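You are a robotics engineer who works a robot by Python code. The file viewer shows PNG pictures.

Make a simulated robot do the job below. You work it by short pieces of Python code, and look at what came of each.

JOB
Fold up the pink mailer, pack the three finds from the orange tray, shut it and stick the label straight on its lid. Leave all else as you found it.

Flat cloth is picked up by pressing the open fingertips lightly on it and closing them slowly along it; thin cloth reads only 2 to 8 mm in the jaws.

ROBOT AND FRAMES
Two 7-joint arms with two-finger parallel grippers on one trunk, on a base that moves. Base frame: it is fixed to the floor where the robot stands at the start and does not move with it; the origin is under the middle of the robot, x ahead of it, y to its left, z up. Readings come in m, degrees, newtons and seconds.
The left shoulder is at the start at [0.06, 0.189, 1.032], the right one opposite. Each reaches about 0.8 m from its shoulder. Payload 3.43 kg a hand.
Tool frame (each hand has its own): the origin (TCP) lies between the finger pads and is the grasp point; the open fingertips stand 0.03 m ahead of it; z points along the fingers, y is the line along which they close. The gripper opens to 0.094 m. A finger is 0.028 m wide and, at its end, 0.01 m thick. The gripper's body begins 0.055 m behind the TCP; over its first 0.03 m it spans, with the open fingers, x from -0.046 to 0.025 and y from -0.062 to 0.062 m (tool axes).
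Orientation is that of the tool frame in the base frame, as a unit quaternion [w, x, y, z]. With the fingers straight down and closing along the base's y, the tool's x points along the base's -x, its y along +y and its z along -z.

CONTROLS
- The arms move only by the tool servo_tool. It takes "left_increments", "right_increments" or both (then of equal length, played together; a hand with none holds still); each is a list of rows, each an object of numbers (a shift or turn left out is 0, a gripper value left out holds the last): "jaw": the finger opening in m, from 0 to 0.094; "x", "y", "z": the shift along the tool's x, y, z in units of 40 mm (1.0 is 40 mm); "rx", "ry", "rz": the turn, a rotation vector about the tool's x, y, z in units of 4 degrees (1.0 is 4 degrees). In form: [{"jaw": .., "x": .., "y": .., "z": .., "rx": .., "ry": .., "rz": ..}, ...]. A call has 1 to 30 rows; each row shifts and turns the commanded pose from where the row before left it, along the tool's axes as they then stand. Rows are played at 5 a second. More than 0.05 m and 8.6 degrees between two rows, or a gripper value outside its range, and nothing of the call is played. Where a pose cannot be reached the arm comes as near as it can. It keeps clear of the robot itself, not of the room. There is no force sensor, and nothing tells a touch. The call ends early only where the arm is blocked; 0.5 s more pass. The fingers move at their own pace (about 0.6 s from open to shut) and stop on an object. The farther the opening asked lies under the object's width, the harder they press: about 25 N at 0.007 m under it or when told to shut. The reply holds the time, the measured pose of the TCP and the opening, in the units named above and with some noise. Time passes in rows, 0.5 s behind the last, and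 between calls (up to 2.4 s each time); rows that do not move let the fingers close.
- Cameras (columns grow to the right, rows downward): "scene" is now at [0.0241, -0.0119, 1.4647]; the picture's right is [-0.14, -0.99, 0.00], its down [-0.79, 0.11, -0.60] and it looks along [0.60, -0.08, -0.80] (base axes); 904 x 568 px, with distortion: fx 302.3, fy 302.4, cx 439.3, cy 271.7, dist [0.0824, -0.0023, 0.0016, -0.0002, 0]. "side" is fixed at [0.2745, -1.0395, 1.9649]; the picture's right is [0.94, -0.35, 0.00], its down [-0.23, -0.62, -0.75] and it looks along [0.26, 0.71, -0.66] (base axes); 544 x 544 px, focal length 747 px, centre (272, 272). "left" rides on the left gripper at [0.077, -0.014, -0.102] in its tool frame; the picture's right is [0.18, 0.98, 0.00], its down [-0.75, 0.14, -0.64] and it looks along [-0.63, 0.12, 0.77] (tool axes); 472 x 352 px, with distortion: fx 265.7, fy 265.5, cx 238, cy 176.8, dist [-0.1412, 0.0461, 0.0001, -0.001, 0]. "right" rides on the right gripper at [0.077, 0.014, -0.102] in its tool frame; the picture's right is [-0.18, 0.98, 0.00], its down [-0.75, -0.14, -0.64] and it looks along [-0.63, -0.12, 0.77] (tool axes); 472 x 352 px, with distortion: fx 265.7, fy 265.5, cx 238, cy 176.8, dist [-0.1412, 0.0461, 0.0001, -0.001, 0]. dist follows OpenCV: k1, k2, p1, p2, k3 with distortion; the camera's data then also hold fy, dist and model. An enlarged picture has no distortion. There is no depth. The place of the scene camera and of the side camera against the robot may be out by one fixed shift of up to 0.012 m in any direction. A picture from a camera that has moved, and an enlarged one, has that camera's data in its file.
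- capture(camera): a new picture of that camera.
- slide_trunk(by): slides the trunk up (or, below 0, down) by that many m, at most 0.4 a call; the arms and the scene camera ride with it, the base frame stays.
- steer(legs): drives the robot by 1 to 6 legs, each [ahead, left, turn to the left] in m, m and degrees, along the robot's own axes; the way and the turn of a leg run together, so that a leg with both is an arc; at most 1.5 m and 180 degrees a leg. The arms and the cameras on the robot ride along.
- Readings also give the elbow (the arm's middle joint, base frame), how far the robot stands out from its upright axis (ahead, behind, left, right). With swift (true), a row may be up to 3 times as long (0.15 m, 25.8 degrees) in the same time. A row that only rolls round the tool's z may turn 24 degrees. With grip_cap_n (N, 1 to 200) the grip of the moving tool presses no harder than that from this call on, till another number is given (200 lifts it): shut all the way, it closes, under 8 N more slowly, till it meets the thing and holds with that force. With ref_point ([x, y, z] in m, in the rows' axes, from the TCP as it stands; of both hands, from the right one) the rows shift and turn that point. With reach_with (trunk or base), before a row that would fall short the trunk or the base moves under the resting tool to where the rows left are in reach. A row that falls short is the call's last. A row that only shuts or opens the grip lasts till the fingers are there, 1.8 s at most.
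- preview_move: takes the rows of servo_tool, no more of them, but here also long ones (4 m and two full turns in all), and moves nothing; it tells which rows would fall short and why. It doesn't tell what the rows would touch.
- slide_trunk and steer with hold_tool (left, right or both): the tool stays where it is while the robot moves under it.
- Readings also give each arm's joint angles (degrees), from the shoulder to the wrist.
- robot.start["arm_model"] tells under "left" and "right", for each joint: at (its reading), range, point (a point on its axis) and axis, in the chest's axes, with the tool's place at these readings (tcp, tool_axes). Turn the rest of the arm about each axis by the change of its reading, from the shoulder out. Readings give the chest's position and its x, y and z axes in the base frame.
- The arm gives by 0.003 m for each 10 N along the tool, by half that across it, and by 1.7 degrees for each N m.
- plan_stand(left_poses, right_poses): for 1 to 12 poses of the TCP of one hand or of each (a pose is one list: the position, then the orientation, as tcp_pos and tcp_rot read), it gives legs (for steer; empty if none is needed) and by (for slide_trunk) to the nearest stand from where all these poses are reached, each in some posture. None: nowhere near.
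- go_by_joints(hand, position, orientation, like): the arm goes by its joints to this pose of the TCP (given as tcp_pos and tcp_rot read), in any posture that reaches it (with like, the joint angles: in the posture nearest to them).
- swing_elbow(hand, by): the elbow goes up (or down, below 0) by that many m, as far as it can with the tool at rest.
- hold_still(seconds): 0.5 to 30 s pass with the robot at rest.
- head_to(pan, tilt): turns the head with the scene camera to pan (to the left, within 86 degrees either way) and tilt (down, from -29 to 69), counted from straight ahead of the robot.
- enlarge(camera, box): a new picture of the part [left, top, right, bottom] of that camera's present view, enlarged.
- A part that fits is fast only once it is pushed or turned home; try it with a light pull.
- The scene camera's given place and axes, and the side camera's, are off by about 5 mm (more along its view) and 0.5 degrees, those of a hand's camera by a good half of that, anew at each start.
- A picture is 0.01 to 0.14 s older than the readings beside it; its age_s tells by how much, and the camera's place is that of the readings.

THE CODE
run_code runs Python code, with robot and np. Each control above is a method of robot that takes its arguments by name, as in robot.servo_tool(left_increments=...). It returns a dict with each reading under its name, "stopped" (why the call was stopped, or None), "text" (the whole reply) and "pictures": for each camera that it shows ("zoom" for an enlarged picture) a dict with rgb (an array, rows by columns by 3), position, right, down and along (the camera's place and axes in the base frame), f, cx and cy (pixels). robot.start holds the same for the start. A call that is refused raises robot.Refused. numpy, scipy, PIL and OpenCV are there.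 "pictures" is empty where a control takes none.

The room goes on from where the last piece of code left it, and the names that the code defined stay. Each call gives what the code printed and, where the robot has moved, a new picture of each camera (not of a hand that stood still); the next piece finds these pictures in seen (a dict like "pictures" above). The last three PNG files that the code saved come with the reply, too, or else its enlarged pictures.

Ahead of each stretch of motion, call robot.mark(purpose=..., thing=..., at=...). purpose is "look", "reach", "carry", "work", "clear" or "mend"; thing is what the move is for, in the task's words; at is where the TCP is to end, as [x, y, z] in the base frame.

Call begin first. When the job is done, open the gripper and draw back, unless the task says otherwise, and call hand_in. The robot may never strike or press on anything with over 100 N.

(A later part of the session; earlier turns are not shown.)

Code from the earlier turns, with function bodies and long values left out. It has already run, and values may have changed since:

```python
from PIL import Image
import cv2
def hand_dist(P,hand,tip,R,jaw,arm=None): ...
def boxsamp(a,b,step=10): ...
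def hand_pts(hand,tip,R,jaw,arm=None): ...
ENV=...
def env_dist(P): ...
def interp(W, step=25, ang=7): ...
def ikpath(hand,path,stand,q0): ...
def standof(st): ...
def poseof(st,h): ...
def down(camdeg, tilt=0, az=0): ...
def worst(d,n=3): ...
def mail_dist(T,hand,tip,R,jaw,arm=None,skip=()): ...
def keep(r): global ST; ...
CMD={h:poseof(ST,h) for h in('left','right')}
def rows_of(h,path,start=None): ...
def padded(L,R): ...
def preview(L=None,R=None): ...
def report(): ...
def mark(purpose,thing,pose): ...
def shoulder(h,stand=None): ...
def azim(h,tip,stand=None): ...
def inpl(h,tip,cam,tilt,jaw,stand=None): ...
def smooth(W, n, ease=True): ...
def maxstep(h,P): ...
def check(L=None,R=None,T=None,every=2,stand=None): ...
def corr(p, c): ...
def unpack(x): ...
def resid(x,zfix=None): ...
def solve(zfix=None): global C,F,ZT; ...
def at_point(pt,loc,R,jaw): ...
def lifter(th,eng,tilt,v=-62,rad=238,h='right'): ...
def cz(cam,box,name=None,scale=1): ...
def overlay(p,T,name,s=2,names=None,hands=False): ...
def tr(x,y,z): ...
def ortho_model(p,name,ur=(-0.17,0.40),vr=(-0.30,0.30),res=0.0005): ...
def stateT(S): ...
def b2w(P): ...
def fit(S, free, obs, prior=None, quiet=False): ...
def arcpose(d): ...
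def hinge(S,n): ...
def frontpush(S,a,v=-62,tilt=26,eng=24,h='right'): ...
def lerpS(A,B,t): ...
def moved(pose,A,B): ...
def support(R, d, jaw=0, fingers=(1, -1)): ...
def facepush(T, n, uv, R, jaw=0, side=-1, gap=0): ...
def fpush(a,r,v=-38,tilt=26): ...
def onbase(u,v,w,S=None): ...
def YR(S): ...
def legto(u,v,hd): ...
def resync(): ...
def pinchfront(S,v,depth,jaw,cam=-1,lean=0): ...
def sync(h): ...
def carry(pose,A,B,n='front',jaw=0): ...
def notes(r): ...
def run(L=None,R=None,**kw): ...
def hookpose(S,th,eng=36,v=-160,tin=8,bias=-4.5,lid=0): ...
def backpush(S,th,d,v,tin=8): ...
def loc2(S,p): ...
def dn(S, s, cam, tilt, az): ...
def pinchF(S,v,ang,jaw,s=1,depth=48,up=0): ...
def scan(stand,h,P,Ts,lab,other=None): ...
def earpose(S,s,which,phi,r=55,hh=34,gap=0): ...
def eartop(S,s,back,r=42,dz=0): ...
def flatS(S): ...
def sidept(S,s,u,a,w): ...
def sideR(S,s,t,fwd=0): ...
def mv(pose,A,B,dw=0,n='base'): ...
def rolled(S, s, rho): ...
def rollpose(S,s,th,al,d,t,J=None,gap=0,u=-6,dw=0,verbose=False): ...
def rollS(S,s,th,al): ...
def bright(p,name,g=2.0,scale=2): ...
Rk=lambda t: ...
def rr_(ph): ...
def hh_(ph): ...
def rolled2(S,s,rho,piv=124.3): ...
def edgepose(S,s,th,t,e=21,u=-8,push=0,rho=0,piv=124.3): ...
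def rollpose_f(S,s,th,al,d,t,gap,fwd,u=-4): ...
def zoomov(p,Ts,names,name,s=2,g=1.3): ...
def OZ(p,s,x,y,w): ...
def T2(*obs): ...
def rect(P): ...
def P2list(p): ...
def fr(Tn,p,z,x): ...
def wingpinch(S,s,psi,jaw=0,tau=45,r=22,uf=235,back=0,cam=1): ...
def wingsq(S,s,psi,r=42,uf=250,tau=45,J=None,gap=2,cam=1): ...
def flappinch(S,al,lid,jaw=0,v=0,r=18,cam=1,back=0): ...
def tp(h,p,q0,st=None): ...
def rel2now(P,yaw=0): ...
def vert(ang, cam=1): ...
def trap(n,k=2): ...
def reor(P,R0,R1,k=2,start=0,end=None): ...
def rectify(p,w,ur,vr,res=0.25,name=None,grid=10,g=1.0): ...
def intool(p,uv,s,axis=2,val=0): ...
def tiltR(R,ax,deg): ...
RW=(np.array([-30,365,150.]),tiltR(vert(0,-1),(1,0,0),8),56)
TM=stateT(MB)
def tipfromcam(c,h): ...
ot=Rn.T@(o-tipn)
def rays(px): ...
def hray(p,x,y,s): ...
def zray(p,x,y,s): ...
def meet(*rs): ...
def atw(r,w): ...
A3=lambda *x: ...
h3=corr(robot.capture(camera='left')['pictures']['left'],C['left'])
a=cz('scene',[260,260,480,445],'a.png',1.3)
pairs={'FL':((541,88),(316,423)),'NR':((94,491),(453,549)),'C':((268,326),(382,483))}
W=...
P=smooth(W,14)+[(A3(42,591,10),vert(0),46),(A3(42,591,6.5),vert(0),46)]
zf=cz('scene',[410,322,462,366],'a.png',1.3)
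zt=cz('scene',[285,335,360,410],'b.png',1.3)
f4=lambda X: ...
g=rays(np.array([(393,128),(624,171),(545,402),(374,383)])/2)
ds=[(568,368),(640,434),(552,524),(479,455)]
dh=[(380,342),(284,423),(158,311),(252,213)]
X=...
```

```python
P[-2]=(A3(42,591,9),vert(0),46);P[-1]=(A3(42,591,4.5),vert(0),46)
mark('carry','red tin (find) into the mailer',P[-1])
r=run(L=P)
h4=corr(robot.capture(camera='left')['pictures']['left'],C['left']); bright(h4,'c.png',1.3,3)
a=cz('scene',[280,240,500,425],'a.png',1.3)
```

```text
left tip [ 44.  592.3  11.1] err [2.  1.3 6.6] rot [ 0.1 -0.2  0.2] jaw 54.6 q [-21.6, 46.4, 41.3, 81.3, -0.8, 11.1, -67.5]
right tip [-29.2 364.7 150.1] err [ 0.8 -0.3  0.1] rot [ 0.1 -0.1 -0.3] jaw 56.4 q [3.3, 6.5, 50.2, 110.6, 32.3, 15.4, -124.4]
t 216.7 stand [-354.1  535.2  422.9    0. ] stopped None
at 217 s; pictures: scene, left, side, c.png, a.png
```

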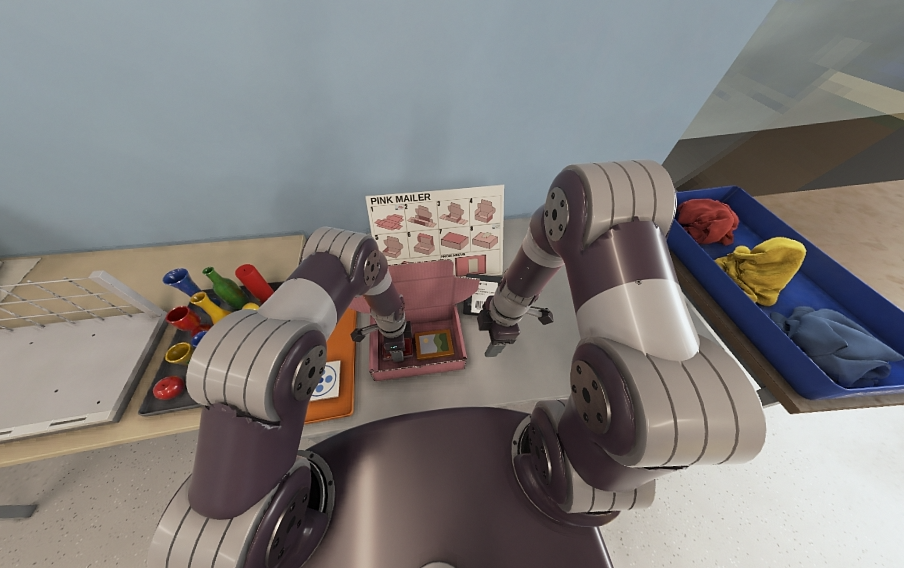

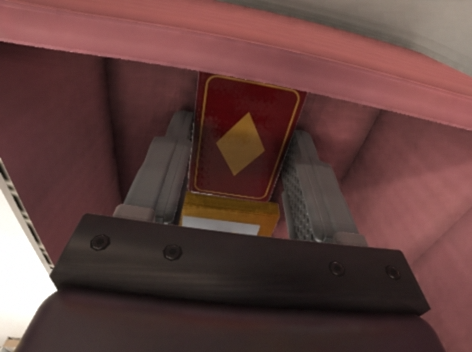

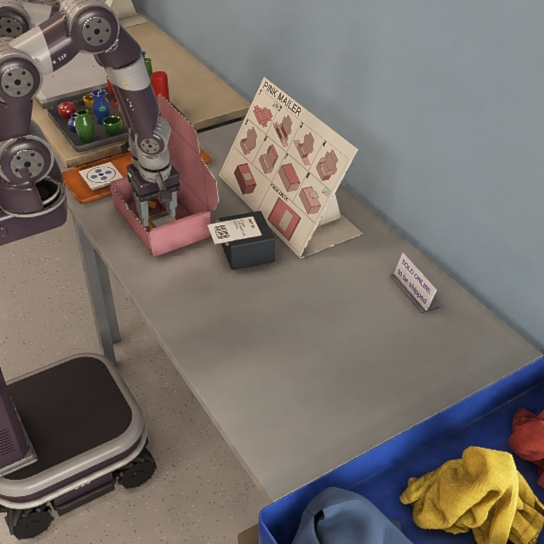

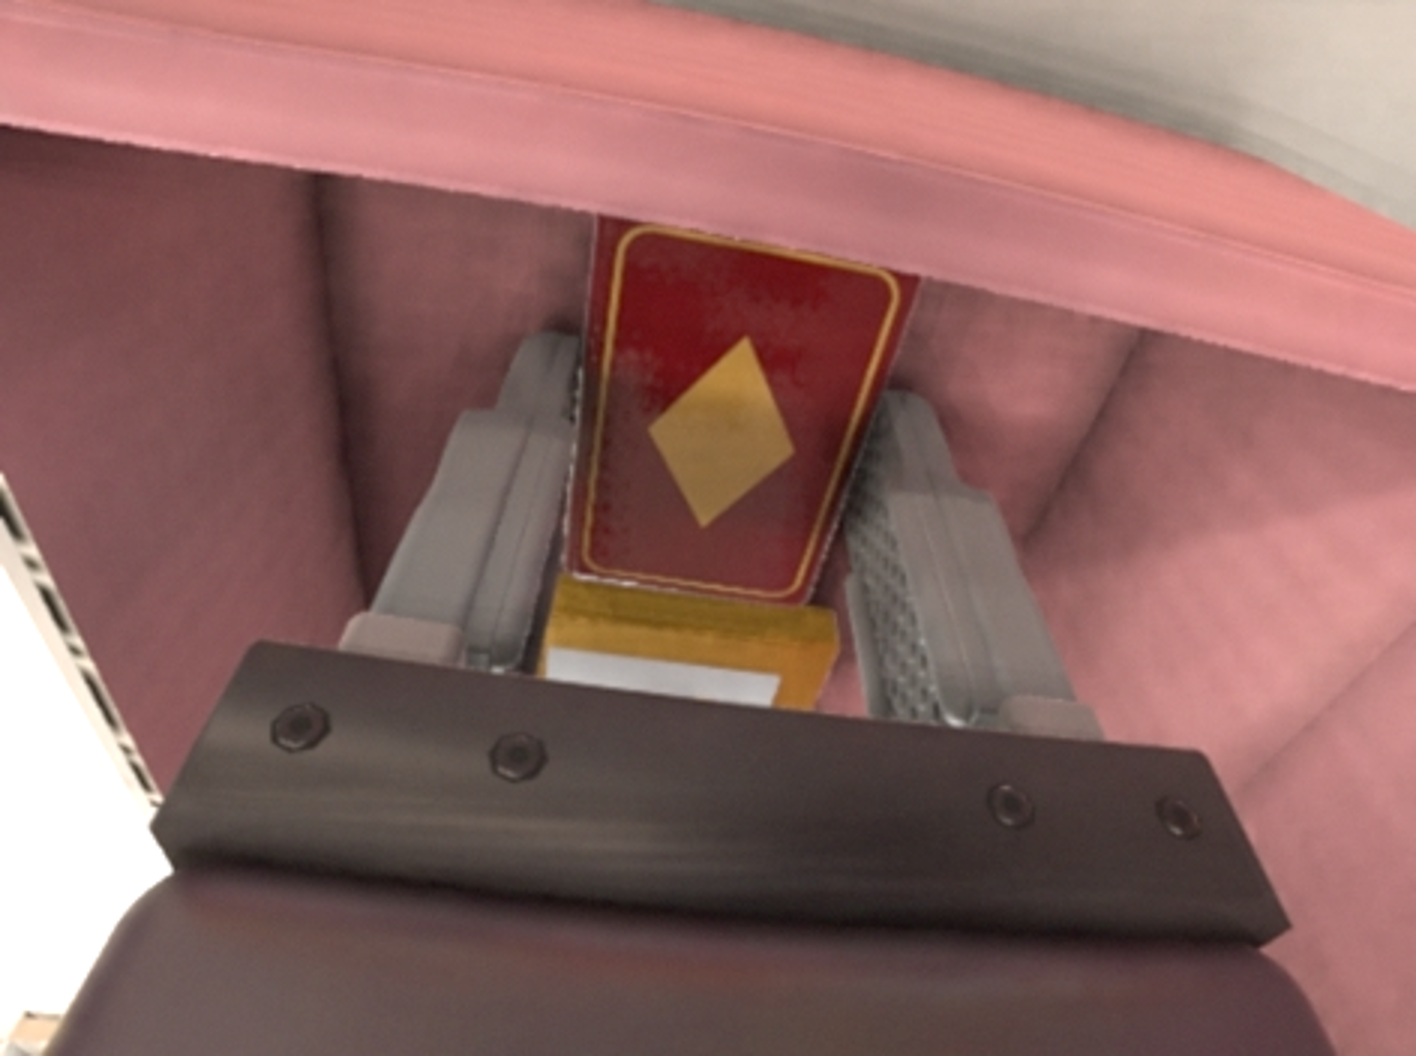

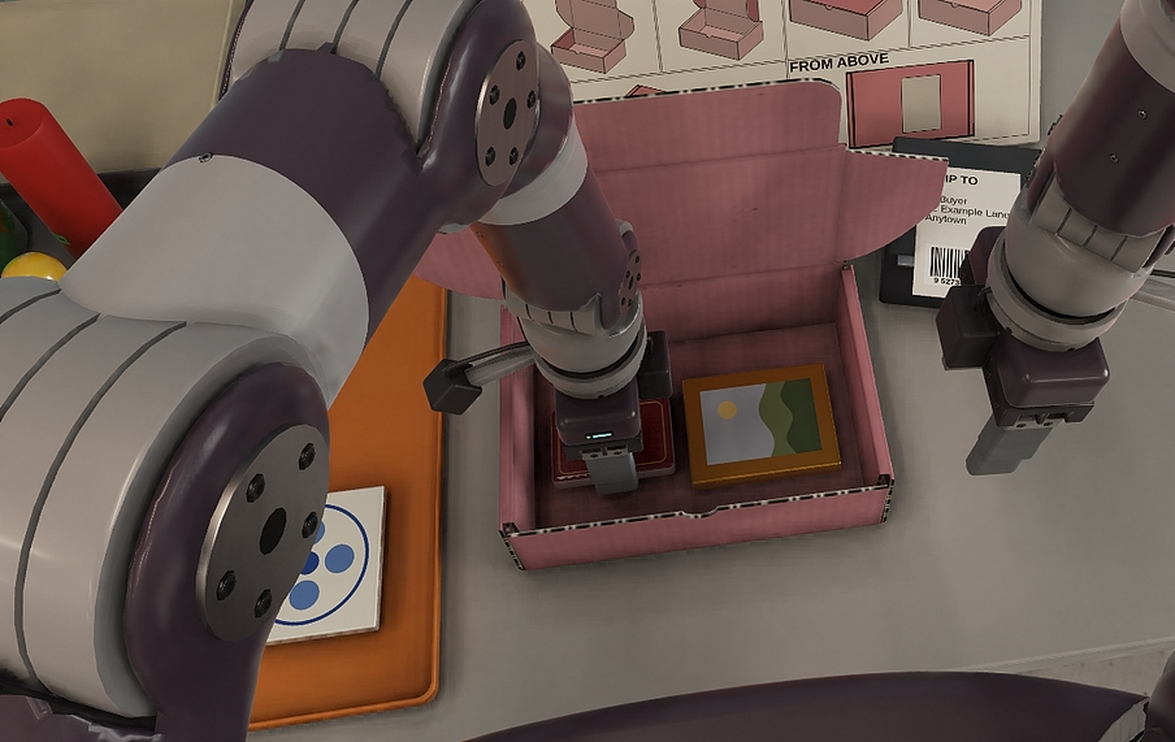

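```python
for w in(0,3,6,9,12):
    print(w,[atw(hray(h4,*p,3),w)[:2] for p in((318,180),(340,430),(365,610),(1145,335),(1030,540))])
print('spine inner edge',[[atw(hray(h4,*p,3),w)[:2] for p in((10,128),(700,232),(1400,388))] for w in(78,81,87)])
print('spine outer',[[atw(hray(h4,*p,3),w)[:2] for p in((10,10),(700,118),(1400,292))] for w in(78,81,87)])
print('lid crease',[[atw(hray(h4,*p,3),w)[:2] for p in((1410,625),(1245,790))] for w in(72,78,84)])
print('front top',[[atw(hray(h4,*p,3),w)[:2] for p in((5,490),(150,790))] for w in(72,78,84)])
zs=cz('side',[100,160,200,265],'b.png',1.8)
overlay(zs,TM,'d.png',1.8,['base','front','outR','spR','spL','lid'])
print(RW)
```

```text
0 [array([-35.3, 621.2]), array([-36.2, 567.1]), array([-36.1, 510.5]), array([125.4, 620.5]), array([124.6, 564.9])]
3 [array([-34. , 622.3]), array([-34.9, 569.3]), array([-34.8, 513.9]), array([123.4, 621.5]), array([122.6, 567.1])]
6 [array([-32.7, 623.3]), array([-33.6, 571.5]), array([-33.5, 517.3]), array([121.3, 622.6]), array([120.6, 569.3])]
9 [array([-31.4, 624.4]), array([-32.2, 573.7]), array([-32.2, 520.6]), array([119.2, 623.7]), array([118.5, 571.6])]
12 [array([-30. , 625.4]), array([-30.9, 575.9]), array([-30.8, 524. ]), array([117.2, 624.7]), array([116.5, 573.8])]
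spine inner edge [[array([-26.3, 649.1]), array([ 30.2, 649.1]), array([101.8, 648.8])], [array([-23.9, 650.1]), array([ 30. , 650.1]), array([ 98.3, 649.9])], [array([-18.9, 652.2]), array([ 29.8, 652.1]), array([ 91.5, 651.9])]]
spine outer [[array([-23.1, 657.7]), array([ 28.6, 657.9]), array([ 94.3, 657.6])], [array([-20.7, 658.3]), array([ 28.6, 658.5]), array([ 91.2, 658.2])], [array([-16.1, 659.5]), array([ 28.4, 659.8]), array([ 85. , 659.5])]]
lid crease [[array([139.9, 613.7]), array([141.5, 571.2])], [array([130.4, 618.6]), array([131.9, 579.6])], [array([120.9, 623.4]), array([122.2, 588. ])]]
front top [[array([-48.1, 603.6]), array([-49.5, 535.7])], [array([-41.7, 609.3]), array([-43. , 547.1])], [array([-35.4, 615. ]), array([-36.5, 558.5])]]
(array([-30., 365., 150.]), array([[ 0.    , -1.    ,  0.    ],
       [-0.9903,  0.    ,  0.1392],
       [-0.1392,  0.    , -0.9903]]), 56)
at 217 s; pictures: b.png, d.png
```

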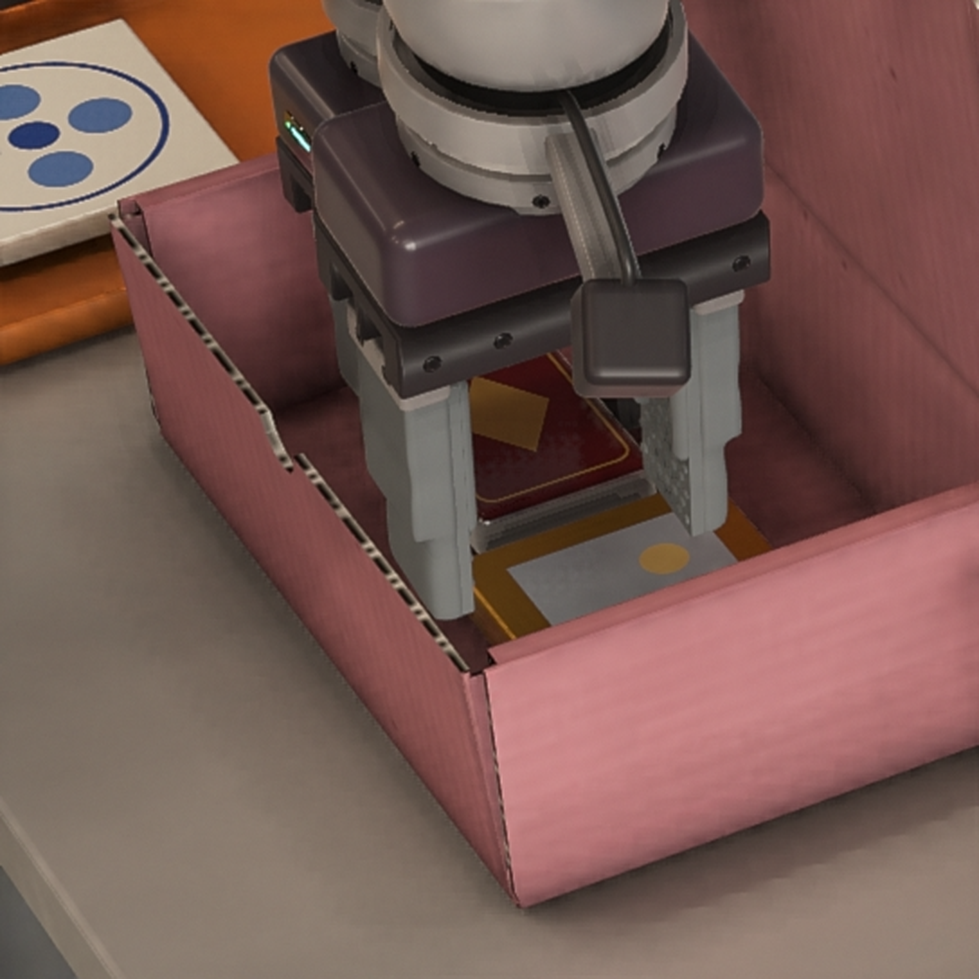

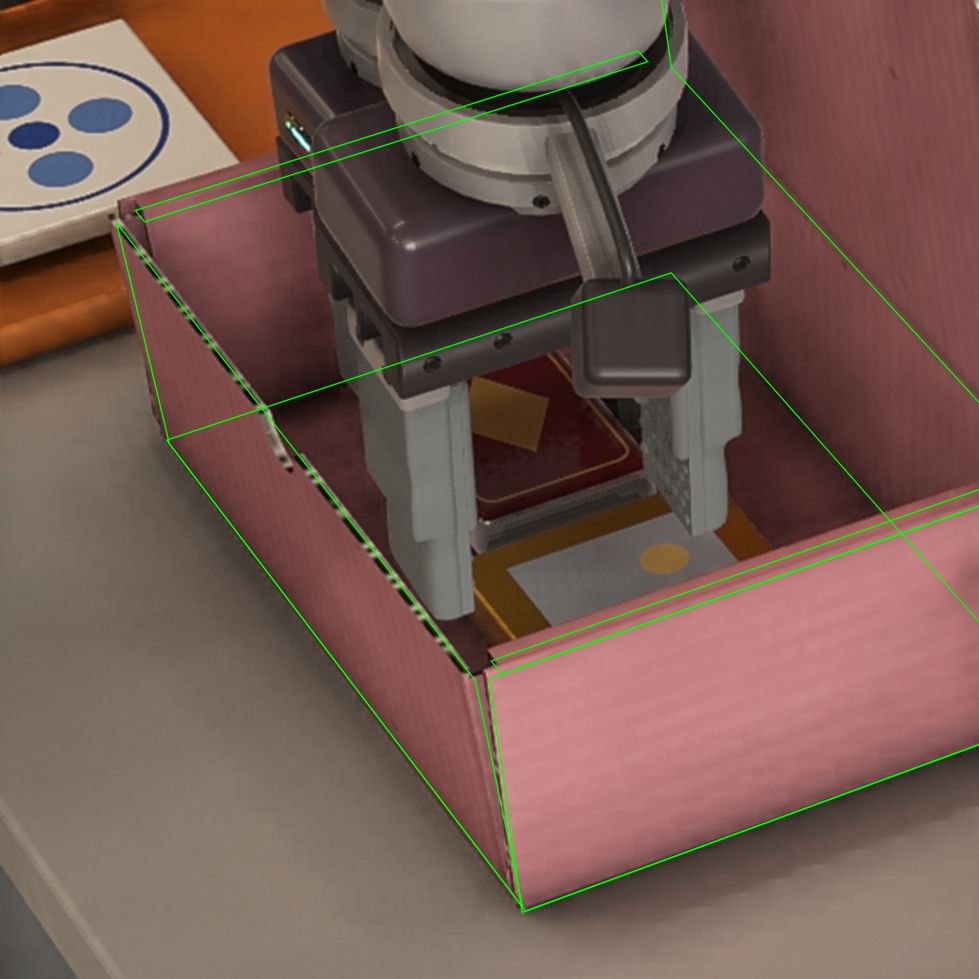

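```python
ENV['tray']=((-115,708,0),(288,873,5))
TL,JL,TRt=20,28,4
RL=tiltR(vert(90),(1,0,0),-TL); RR=tiltR(vert(0,-1),(1,0,0),TRt)
def Lp(u,v,w,j=JL): return (A3(u,v,w)-JL/2*RL[:,1],RL,j)      # (u,v,w): the outer finger's pad edge
def Rp(u,v,w,j=56): return (A3(u,v,w)+14*RR[:,0],RR,j)          # (u,v,w): the fingertips' inner corner
print(RL.round(2),RR.round(2),sep='\n')
TU=-16.5
hL=Lp(TU,849.5,24); hR=Rp(TU,745.5,22)
PL=[(A3(42,591,9.5),vert(0),46),(A3(42.5,591.5,11),vert(0),46),(A3(42.5,591.5,11.5),vert(0),68)]
W=[PL[-1],(A3(42,592,55),vert(0),68),(A3(34,615,102),vert(0),60),(A3(15,690,112),vert(0),48),(A3(-8,790,90),vert(0),34),(hL[0]+[0,-2,25],vert(0),JL),(hL[0],vert(0),JL)]
P2=reor(smooth(W,18),vert(0),RL,k=2,start=2,end=17)
PL+=P2
W=[CMD['right'],(A3(-28,480,135),RW[1],56),(A3(-22,600,122),RR,56),(A3(-18,700,100),RR,56),(hR[0]+[0,-1,30],RR,56),hR]
PR=[CMD['right']]*4+smooth(W,17)
IK=check(L=PL,R=PR,T=TM,every=1)
print(robot.preview_move(left_increments=rows_of('left',PL),right_increments=rows_of('right',PR))['text'])
```

```text
[[-1.    0.    0.  ]
 [ 0.    0.94 -0.34]
 [-0.   -0.34 -0.94]]
[[ 0.   -1.    0.  ]
 [-1.    0.    0.07]
 [-0.07  0.   -1.  ]]
left maxstep (np.float64(34.6), np.float64(7.1))
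right maxstep (np.float64(41.3), np.float64(1.3))
 0 | L [-22  47  41  81   0  11 -68] e0 table:10 base/f+:8 lid/body:28 | R [   3    6   51  110   31   16 -123] e0 label:93 outR/f-:80 spR/f-:80 | hh wrist:149
 1 | L [-21  47  41  81   0  11 -69] e0 table:11 base/f+:10 lid/body:28 | R [   3    6   52  109   30   16 -122] e0 label:93 outR/f-:80 spR/f-:80 | hh wrist:150
 2 | L [-21  47  41  81   0  11 -69] e0 table:12 base/f+:10 lid/body:28 | R [   3    5   53  108   30   16 -122] e0 label:93 outR/f-:80 spR/f-:80 | hh wrist:150
 3 | L [-21  45  41  82   0  12 -69] e0 table:20 base/f+:19 lid/body:28 | R [   3    5   53  108   29   17 -121] e0 label:93 outR/f-:80 spR/f-:80 | hh wrist:150
 4 | L [-21  43  41  84   0  12 -69] e0 table:30 lid/body:27 base/f+:29 | R [   1    5   54  108   30   16 -120] e0 label:92 outR/f-:75 spR/f-:75 | hh wrist:141
 5 | L [-21  41  40  85   2  14 -69] e0 table:42 lid/body:25 flap/wrist:28 | R [  -2    5   54  107   31   16 -118] e0 label:91 outR/f-:70 spR/f-:70 | hh wrist:133
 6 | L [-20  39  40  87   6  15 -69] e0 table:57 lid/body:22 flap/wrist:25 | R [  -5    5   54  107   32   15 -116] e0 label:90 outR/f-:66 spR/f-:66 | hh wrist:124
 7 | L [-19  35  39  90  11  18 -68] e0 table:77 lid/body:20 flap/wrist:24 | R [ -10    6   54  106   33   14 -113] e0 label:94 outR/f-:61 spR/f-:61 | hh bbox:107
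 8 | L [-16  31  39  93  15  19 -68] e0 table:96 flap/body:21 lid/body:21 | R [ -15    8   53  105   34   14 -109] e0 label:105 spR/f-:60 inR/f-:60 | hh bbox:95
 9 | L [-11  28  40  95  19  20 -69] e0 table:102 spL/f+:23 outL/f+:23 | R [ -21   12   51  104   35   13 -103] e0 label:124 front/f+:57 spR/f-:73 | hh body:82
10 | L [ -5  26  42  97  23  20 -73] e0 tray:101 spL/f+:30 outL/f+:30 | R [-28  19  43 105  30  12 -91] e0 table:129 front/f+:53 flap/body:94 | hh body:74
11 | L [  2  24  43  98  26  21 -76] e0 tray:101 spL/f-:39 outL/f-:39 | R [-35  27  33 105  21  12 -76] e0 table:126 front/f+:49 flap/body:91 | hh body:64
12 | L [  9  25  44  98  29  21 -78] e0 tray:96 spL/f-:52 outL/f-:52 | R [-41  34  26 102  12  15 -61] e0 table:121 front/f+:44 spL/f-:61 | hh body:54
13 | L [ 15  26  45  97  30  22 -79] e0 tray:89 outL/f-:74 spL/f-:74 | R [-45  40  22  97   9  19 -53] e0 table:116 spL/f-:38 inL/f-:38 | hh body:44
14 | L [ 21  28  44  96  32  23 -79] e0 wares:77 spL/f-:97 outL/f-:97 | R [-49  45  20  90   7  22 -48] e0 tray:107 outL/f-:29 spL/f-:29 | hh body:35
15 | L [ 26  31  44  94  33  24 -79] e0 wares:50 spL/f-:119 outL/f-:119 | R [-51  49  17  85   6  25 -45] e0 tray:95 outL/f-:34 spL/f-:34 | hh body:34
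16 | L [ 30  34  44  92  34  25 -77] e0 wares:30 spL/f-:139 outL/f-:139 | R [-52  55  16  80   6  26 -43] e0 tray:75 outL/f-:46 spL/f-:46 | hh body:35
17 | L [ 33  37  43  90  37  26 -75] e0 wares:17 outL/f-:150 spL/f-:150 | R [-53  59  15  77   6  26 -42] e0 tray:54 outL/f-:55 spL/f-:55 | hh body:38
18 | L [ 34  39  44  88  39  26 -74] e0 wares:10 wingL/body:152 outL/f-:153 | R [-53  62  15  75   6  25 -42] e0 tray:38 outL/F-:56 spL/F-:56 | hh body:41
19 | L [ 35  41  44  87  41  25 -74] e0 wares:6 wingL/body:152 outL/f-:155 | R [-53  64  15  73   6  25 -42] e0 tray:26 outL/body:55 spL/body:55 | hh body:43
20 | L [ 35  43  44  86  42  25 -75] e0 wares:3 wingL/body:153 outL/f-:155 | R [-53  66  15  72   6  24 -42] e0 tray:15 outL/body:49 spL/body:49 | hh body:44
every row is in reach
at 217 s; pictures: scene, side
```

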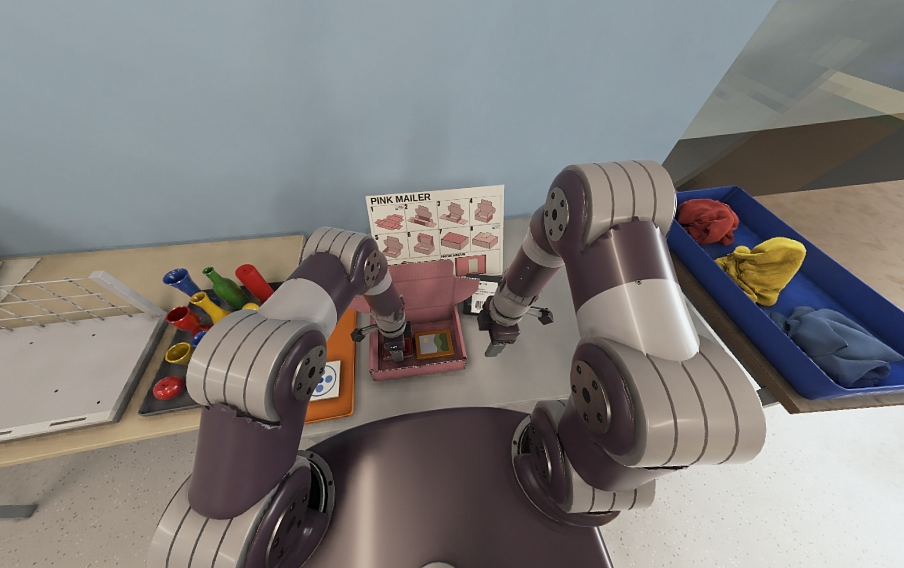

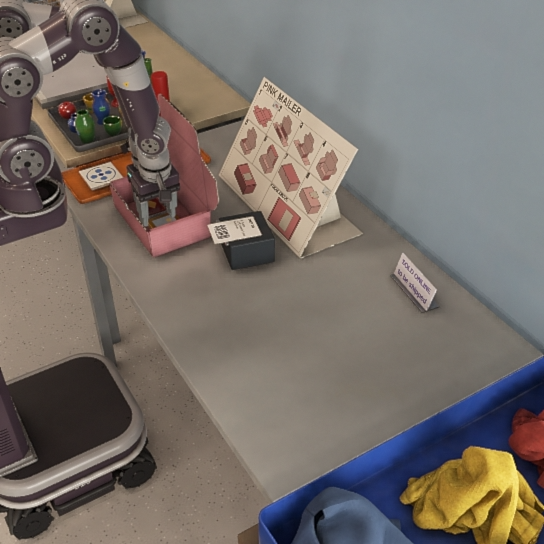

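```python
zs=cz('side',[30,65,160,195],'b.png',1.3)
# draw the left hand's lowest pose into the side view
pose=Lp(TU,849.5,10)
pts=hand_pts('left',*pose)
im=np.ascontiguousarray(cv2.resize(zs['rgb'],None,fx=1.3,fy=1.3,interpolation=cv2.INTER_CUBIC))
sel=pts[(pts[:,1]>905)&(pts[:,2]<175)]
print(sel.min(0),sel.max(0))
for w in(80,100,120,140,160): 
    s_=pts[pts[:,2]<w]; print(w,s_[:,1].max().round(0),s_[s_[:,1]>905][:,0].max().round(0) if (s_[:,1]>905).any() else None)
sc=seen['scene']; Image.fromarray(sc['rgb'][250:430,120:320]).resize((1000,900),Image.BICUBIC).save('a.png')
```

```text
[-56.2268 905.8297  75.851 ] [ 29.5    938.3147 173.5336]
80 917.0 8.0
100 925.0 8.0
120 932.0 8.0
140 936.0 29.0
160 936.0 29.0
at 217 s; pictures: b.png, a.png
```

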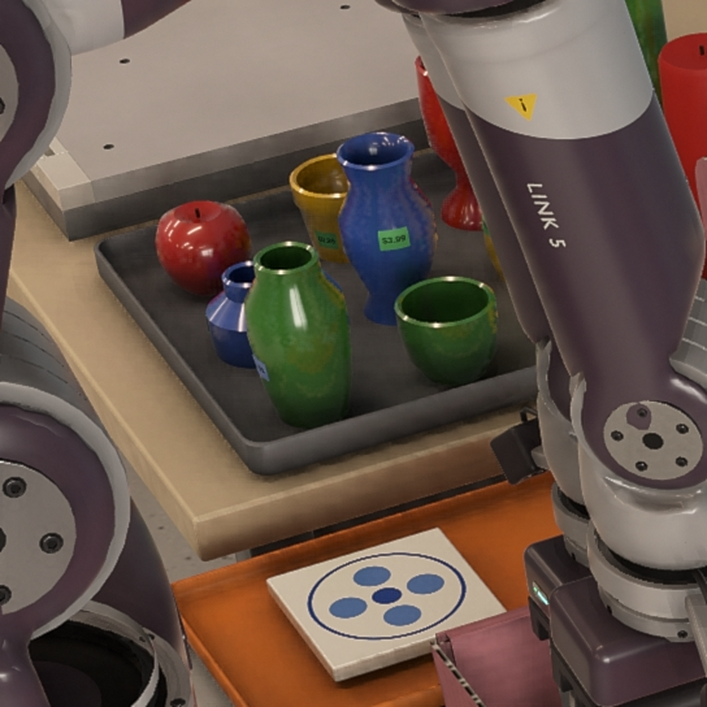

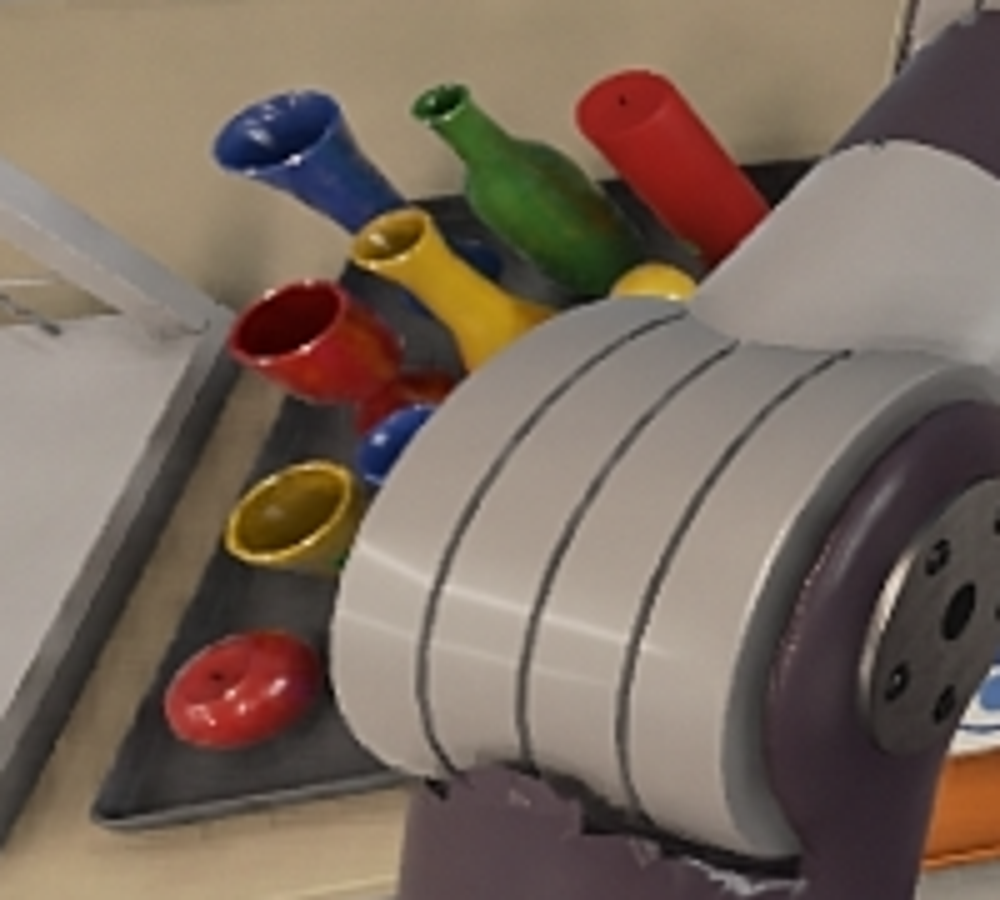

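```python
print('vase base',[atw(zray(zs,313,403,1.3),w) for w in(24,28,34)])
print('vase top',[atw(zray(zs,286,258,1.3),w) for w in(120,135,150,165)])
print('belly L,R',[atw(zray(zs,x,325,1.3),90) for x in(247,351)])
print('cup',atw(zray(zs,450,365,1.3),28),[atw(zray(zs,447,302,1.3),w) for w in(70,80,90)])
print('dark tray corner',atw(zray(zs,258,470,1.3),24),atw(zray(zs,252,445,1.3),45),'table corner',atw(zray(zs,195,517,1.3),24))
```

```text
vase base [array([ 17.1, 989.9,  24. ]), array([ 15.2, 983.2,  28. ]), array([ 12.5, 973.2,  34. ])]
vase top [array([ 13.5, 975.7, 120. ]), array([  6.1, 948.5, 135. ]), array([ -1.4, 921.4, 150. ]), array([ -8.8, 894.2, 165. ])]
belly L,R [array([-14.5, 972.8,  90. ]), array([ 32.3, 943.9,  90. ])]
cup [ 93.8 981.6  28. ] [array([ 95.6, 974.4,  70. ]), array([ 90.1, 957.1,  80. ]), array([ 84.6, 939.8,  90. ])]
dark tray corner [-32.4 940.4  24. ] [-35.2 931.4  45. ] table corner [-76.7 913.8  24. ]
at 217 s; pictures: none, as the robot has not moved
```

```python
ENV['wares']=((-15,950,24),(225,1300,135)); ENV['darktray']=((-40,928,24),(305,1400,50))
mark('clear','red tin (find)',PL[5])
r=run(L=PL[:3])
mark('reach','tile (find), with both hands: too wide for one gripper',PL[-1])
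r=run(L=PL[3:],R=PR[3:])
hl=corr(robot.capture(camera='left')['pictures']['left'],C['left']); bright(hl,'c.png',1.1,3)
hr=corr(robot.capture(camera='right')['pictures']['right'],C['right']); bright(hr,'d.png',1.1,3)
b=cz('side',[55,120,175,240],'b.png',1.5)
```

```text
left tip [ 43.3 592.1  11.4] err [ 0.8  0.6 -0.1] rot [0.2 0.1 0.2] jaw 68.2 q [-21.5, 45.9, 41.4, 81.7, -0.7, 10.9, -67.6]
right tip [-29.7 363.9 150.2] err [ 0.3 -1.1  0.2] rot [ 0.1 -0.  -0.1] jaw 56.4 q [3.3, 6.2, 50.1, 110.9, 32.2, 15.4, -124.4]
t 217.6 stand [-349.7  534.8  422.6   -0. ] stopped None
left tip [-14.6 837.7  27.9] err [ 1.9  1.4 -0.9] rot [ 0.1 -0.1  0.2] jaw 28.4 q [34.7, 41.0, 48.9, 82.1, 40.8, 25.1, -74.2]
right tip [-17.2 733.3  21. ] err [-0.7  1.7 -0. ] rot [ 0.3  0.3 -0.2] jaw 56.4 q [-53.2, 67.6, 11.9, 74.6, 6.9, 22.7, -42.9]
t 221.8 stand [-349.6  537.8  428.4   -0. ] stopped None
at 222 s; pictures: scene, right, left, side, c.png, d.png, b.png
```

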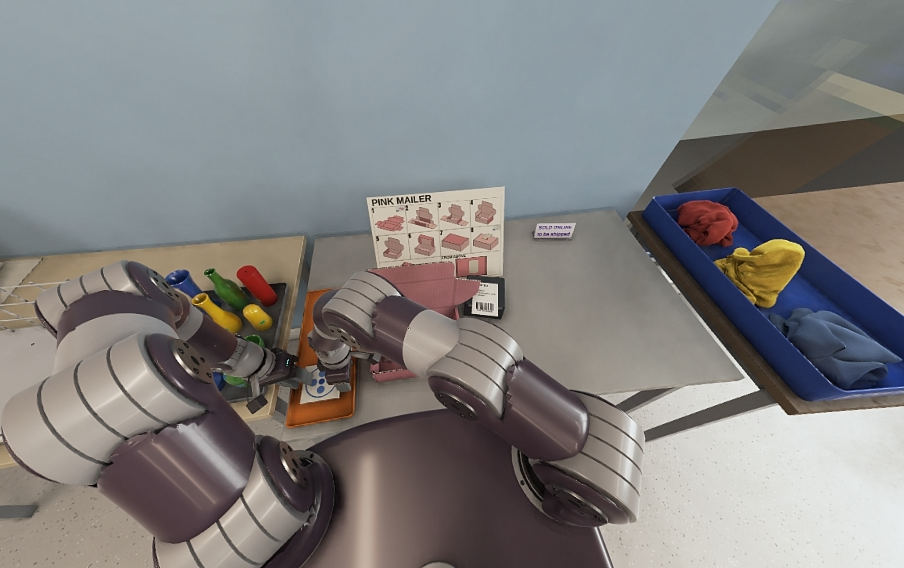

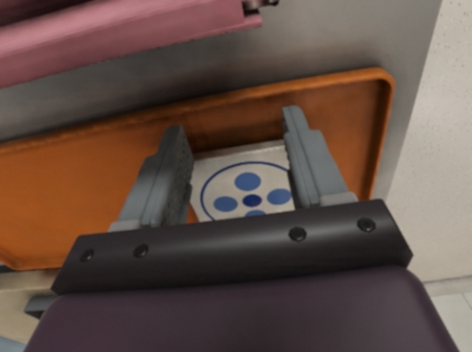

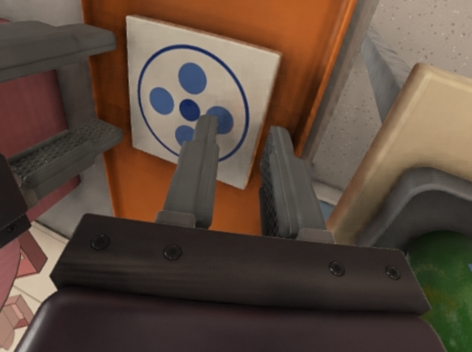

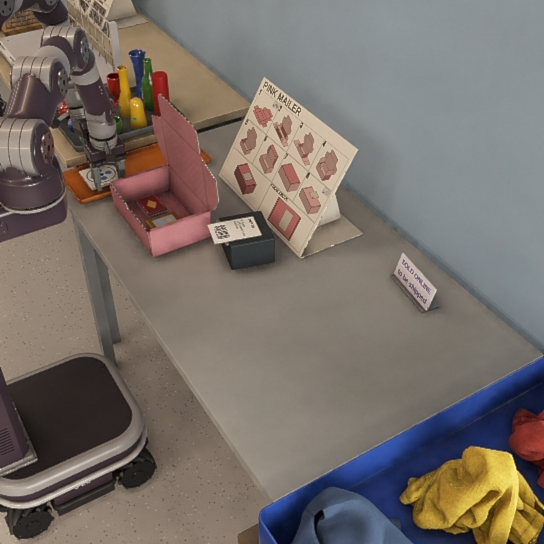

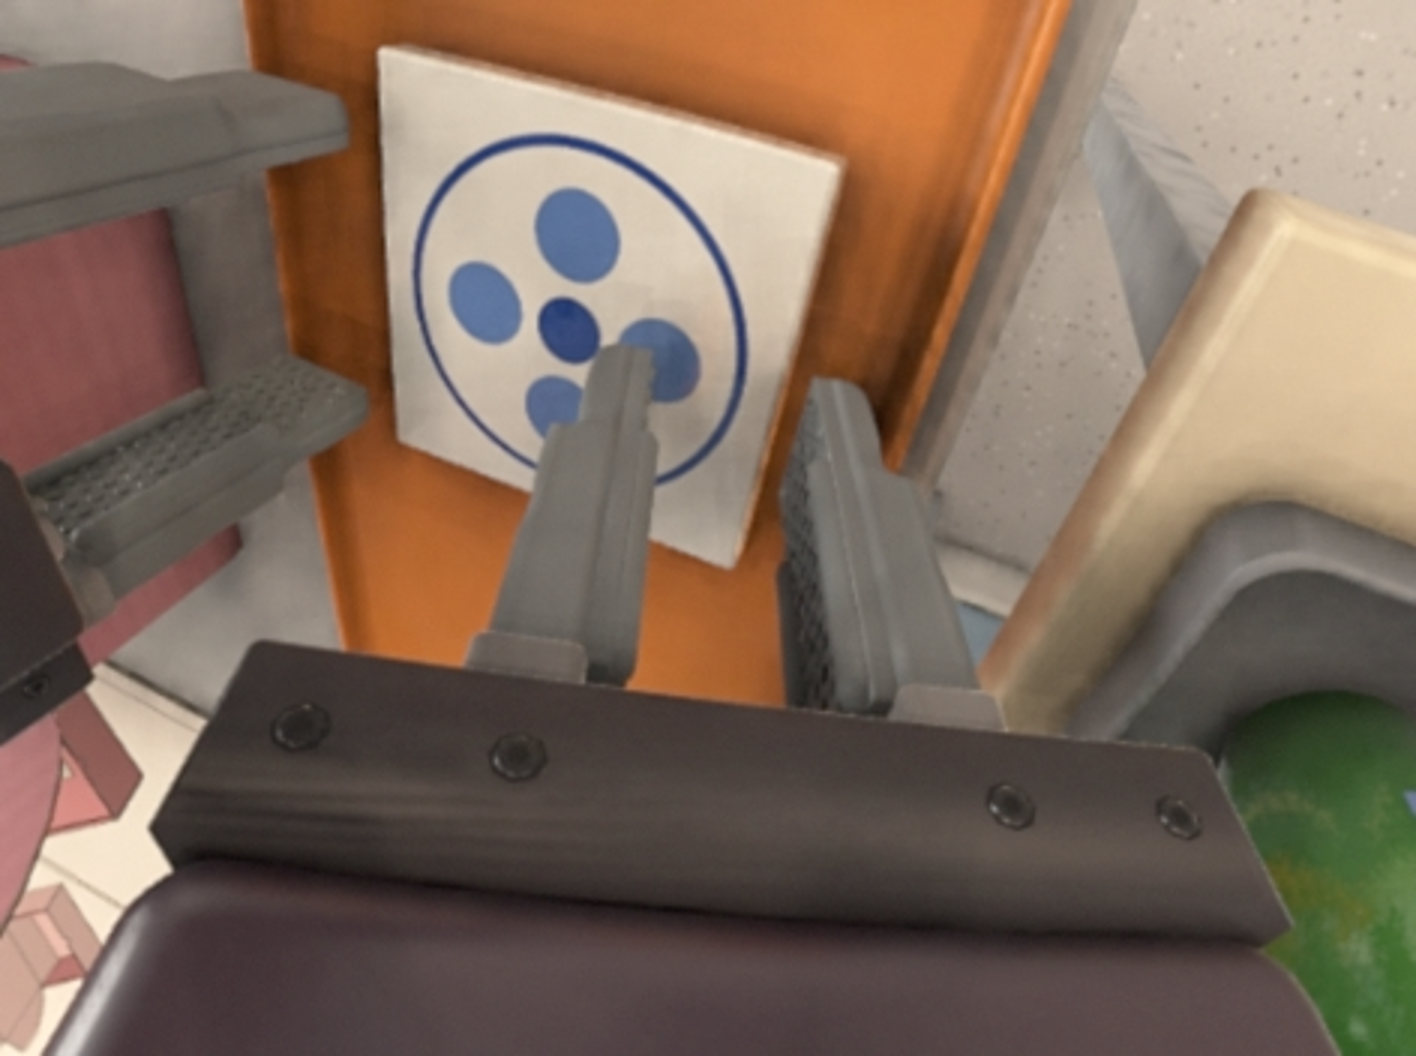

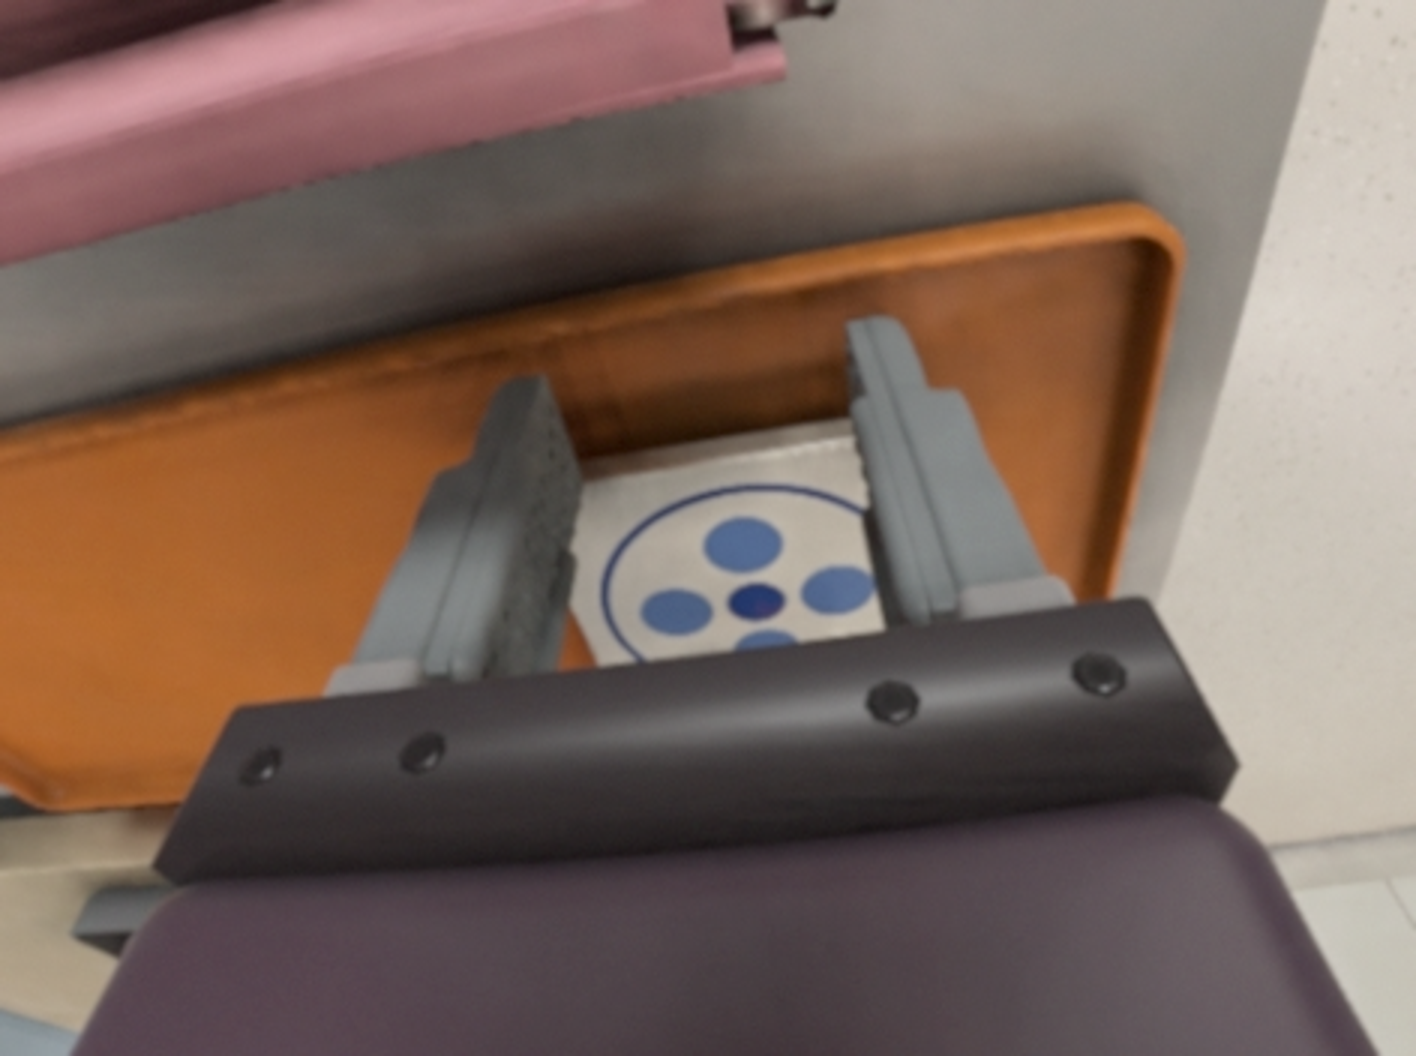

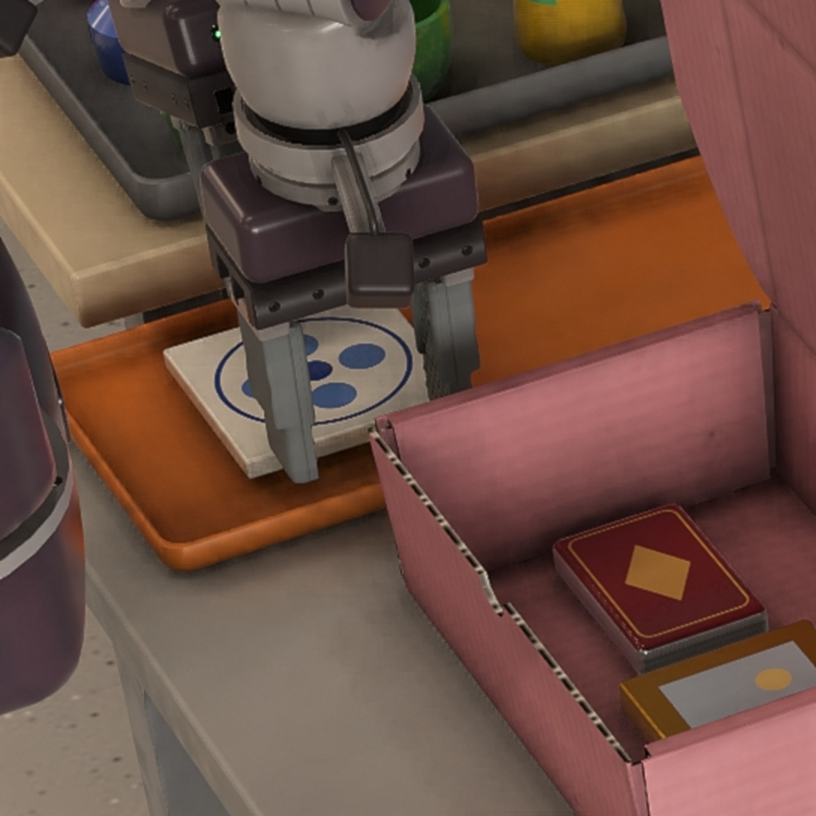

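```python
for k,(p,q) in {'C':((569,329),(757,601)),'dotR':((485,302),(743,544)),'dotN':((577,234),(838,589))}.items(): print(k,meet(hray(hl,*p,3),hray(hr,*q,3)))
for w in(13,15,17,19):
    X=np.array([atw(hray(hl,*p,3),w) for p in((378,48),(841,162),(733,570),(398,440))]);print(w,f4(X),X[:,:2].tolist())
print('R edge top',[atw(hray(hr,720,458,3),w) for w in(13,15,17)],'bottom',[atw(hray(hr,715,438,3),w) for w in(3,5,7,9)])
print('rim R',[atw(hray(hr,715,268,3),w) for w in(3,8,12)],[atw(hray(hr,720,300,3),w) for w in(5,8,12)],[atw(hray(hl,268,170,3),w) for w in(8,12,15)])
print('rim L',[atw(hray(hl,1005,170,3),w) for w in(8,12,15)])
# fingertips as seen by the left camera
for h,ps,pts_ in(('left',hl,((818,380),(650,348))),):
    for p in pts_: print([atw(hray(ps,*p,3),w) for w in(23,28,33)])
print([atw(hray(hl,*p,3),21) for p in((347,125),(369,405))])
```

```text
C (array([-17.6, 798.3,  17.6]), [0.3, 0.3])
dotR (array([-17.3, 777.2,  17.4]), [0.3, 0.3])
dotN (array([-38.5, 798.1,  17.5]), [0.3, 0.3])
13 [97.5, 98.3, 97.9, 97.2] [[-63.1, 747.5], [-64.0, 845.0], [34.3, 845.3], [34.1, 747.4]]
15 [96.1, 97.0, 96.5, 95.8] [[-63.5, 749.2], [-64.5, 845.3], [32.5, 845.6], [32.3, 749.1]]
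17 [94.8, 95.7, 95.2, 94.5] [[-64.0, 750.8], [-64.9, 845.6], [30.8, 845.9], [30.5, 750.7]]
19 [93.5, 94.4, 93.9, 93.1] [[-64.4, 752.4], [-65.4, 845.9], [29.0, 846.2], [28.7, 752.3]]
R edge top [array([-16.4, 753.6,  13. ]), array([-16.6, 752. ,  15. ]), array([-16.8, 750.4,  17. ])] bottom [array([-15.1, 755.4,   3. ]), array([-15.3, 753.9,   5. ]), array([-15.6, 752.4,   7. ]), array([-15.8, 750.9,   9. ])]
rim R [array([-22.9, 713.3,   3. ]), array([-23.3, 711. ,   8. ]), array([-23.6, 709.1,  12. ])] [array([-22.8, 719.5,   5. ]), array([-23. , 717.9,   8. ]), array([-23.3, 715.8,  12. ])] [array([-28.4, 708.3,   8. ]), array([-30.2, 712.5,  12. ]), array([-31.5, 715.7,  15. ])]
rim L [array([-69.8, 872.2,   8. ]), array([-70.5, 872.1,  12. ]), array([-71., 872.,  15.])]
[array([-27.2, 853. ,  23. ]), array([-29.7, 853.5,  28. ]), array([-32.3, 854. ,  33. ])]
[array([-22. , 818.9,  23. ]), array([-24.8, 820.7,  28. ]), array([-27.5, 822.5,  33. ])]
[array([-48.7, 745.4,  21. ]), array([ 19.4, 745.6,  21. ])]
at 222 s; pictures: none, as the robot has not moved
```

```python
RR=tiltR(vert(0,-1),(1,0,0),1.0)
PL=[Lp(-18,v,w) for v,w in((848.5,18.5),(847.5,13.5),(845,13),(842.5,13),(840.2,13),(840.2,13),(840.2,17),(840.2,24),(840.2,28))]
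PR=[Rp(-17,v,w) for v,w in((745.5,14),(746,8.5),(747.5,7.5),(750,7.5),(752.5,7.5),(752.5,7.5),(752.5,11.5),(752.5,18.5),(752.5,22.5))]
IK=check(L=PL,R=PR,T=TM,every=4)
t=robot.preview_move(left_increments=rows_of('left',PL),right_increments=rows_of('right',PR))['text'];print(t)
if 'every row' in t:
    mark('reach','tile (find), squeezed between both hands',PL[5])
    r=run(L=PL,R=PR)
    hl=corr(robot.capture(camera='left')['pictures']['left'],C['left']); bright(hl,'c.png',1.1,2)
    hr=corr(robot.capture(camera='right')['pictures']['right'],C['right']); bright(hr,'d.png',1.1,2)
    b=cz('side',[55,120,175,240],'b.png',1.5)
```

```text
left maxstep (np.float64(7.0), np.float64(0.0))
right maxstep (np.float64(7.4), np.float64(3.0))
 0 | L [ 35  42  50  81  42  25 -76] e0 tray:10 outL/f-:154 wingL/body:155 | R [-54  71  10  72   1  26 -37] e0 tray:9 outL/body:50 spL/body:50 | hh body:37
 4 | L [ 34  42  51  81  45  24 -77] e0 tray:5 outL/f-:146 earFL/f-:148 | R [-55  73   9  70   1  27 -37] e0 tray:2 spL/cam:48 inL/cam:48 | hh body:22
 8 | L [ 34  40  49  84  44  24 -76] e0 tray:20 outL/f-:146 earFL/f-:148 | R [-55  71   8  73   1  28 -37] e0 tray:17 outL/body:60 spL/body:60 | hh body:22
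every row is in reach
left tip [-15.7 831.8  30.7] err [ 2.3  4.7 -2.1] rot [ 0.6 -0.   0. ] jaw 29.6 q [33.8, 39.4, 49.9, 83.0, 41.8, 24.4, -74.5]
right tip [-17.4 736.7  20.8] err [-0.4 -1.8 -1.5] rot [-0.4  0.4 -0.1] jaw 56.4 q [-54.5, 70.2, 9.7, 70.9, 1.2, 28.7, -36.5]
t 224.0 stand [-349.5  537.9  428.4   -0. ] stopped None
at 224 s; pictures: scene, right, left, side, c.png, d.png, b.png
```

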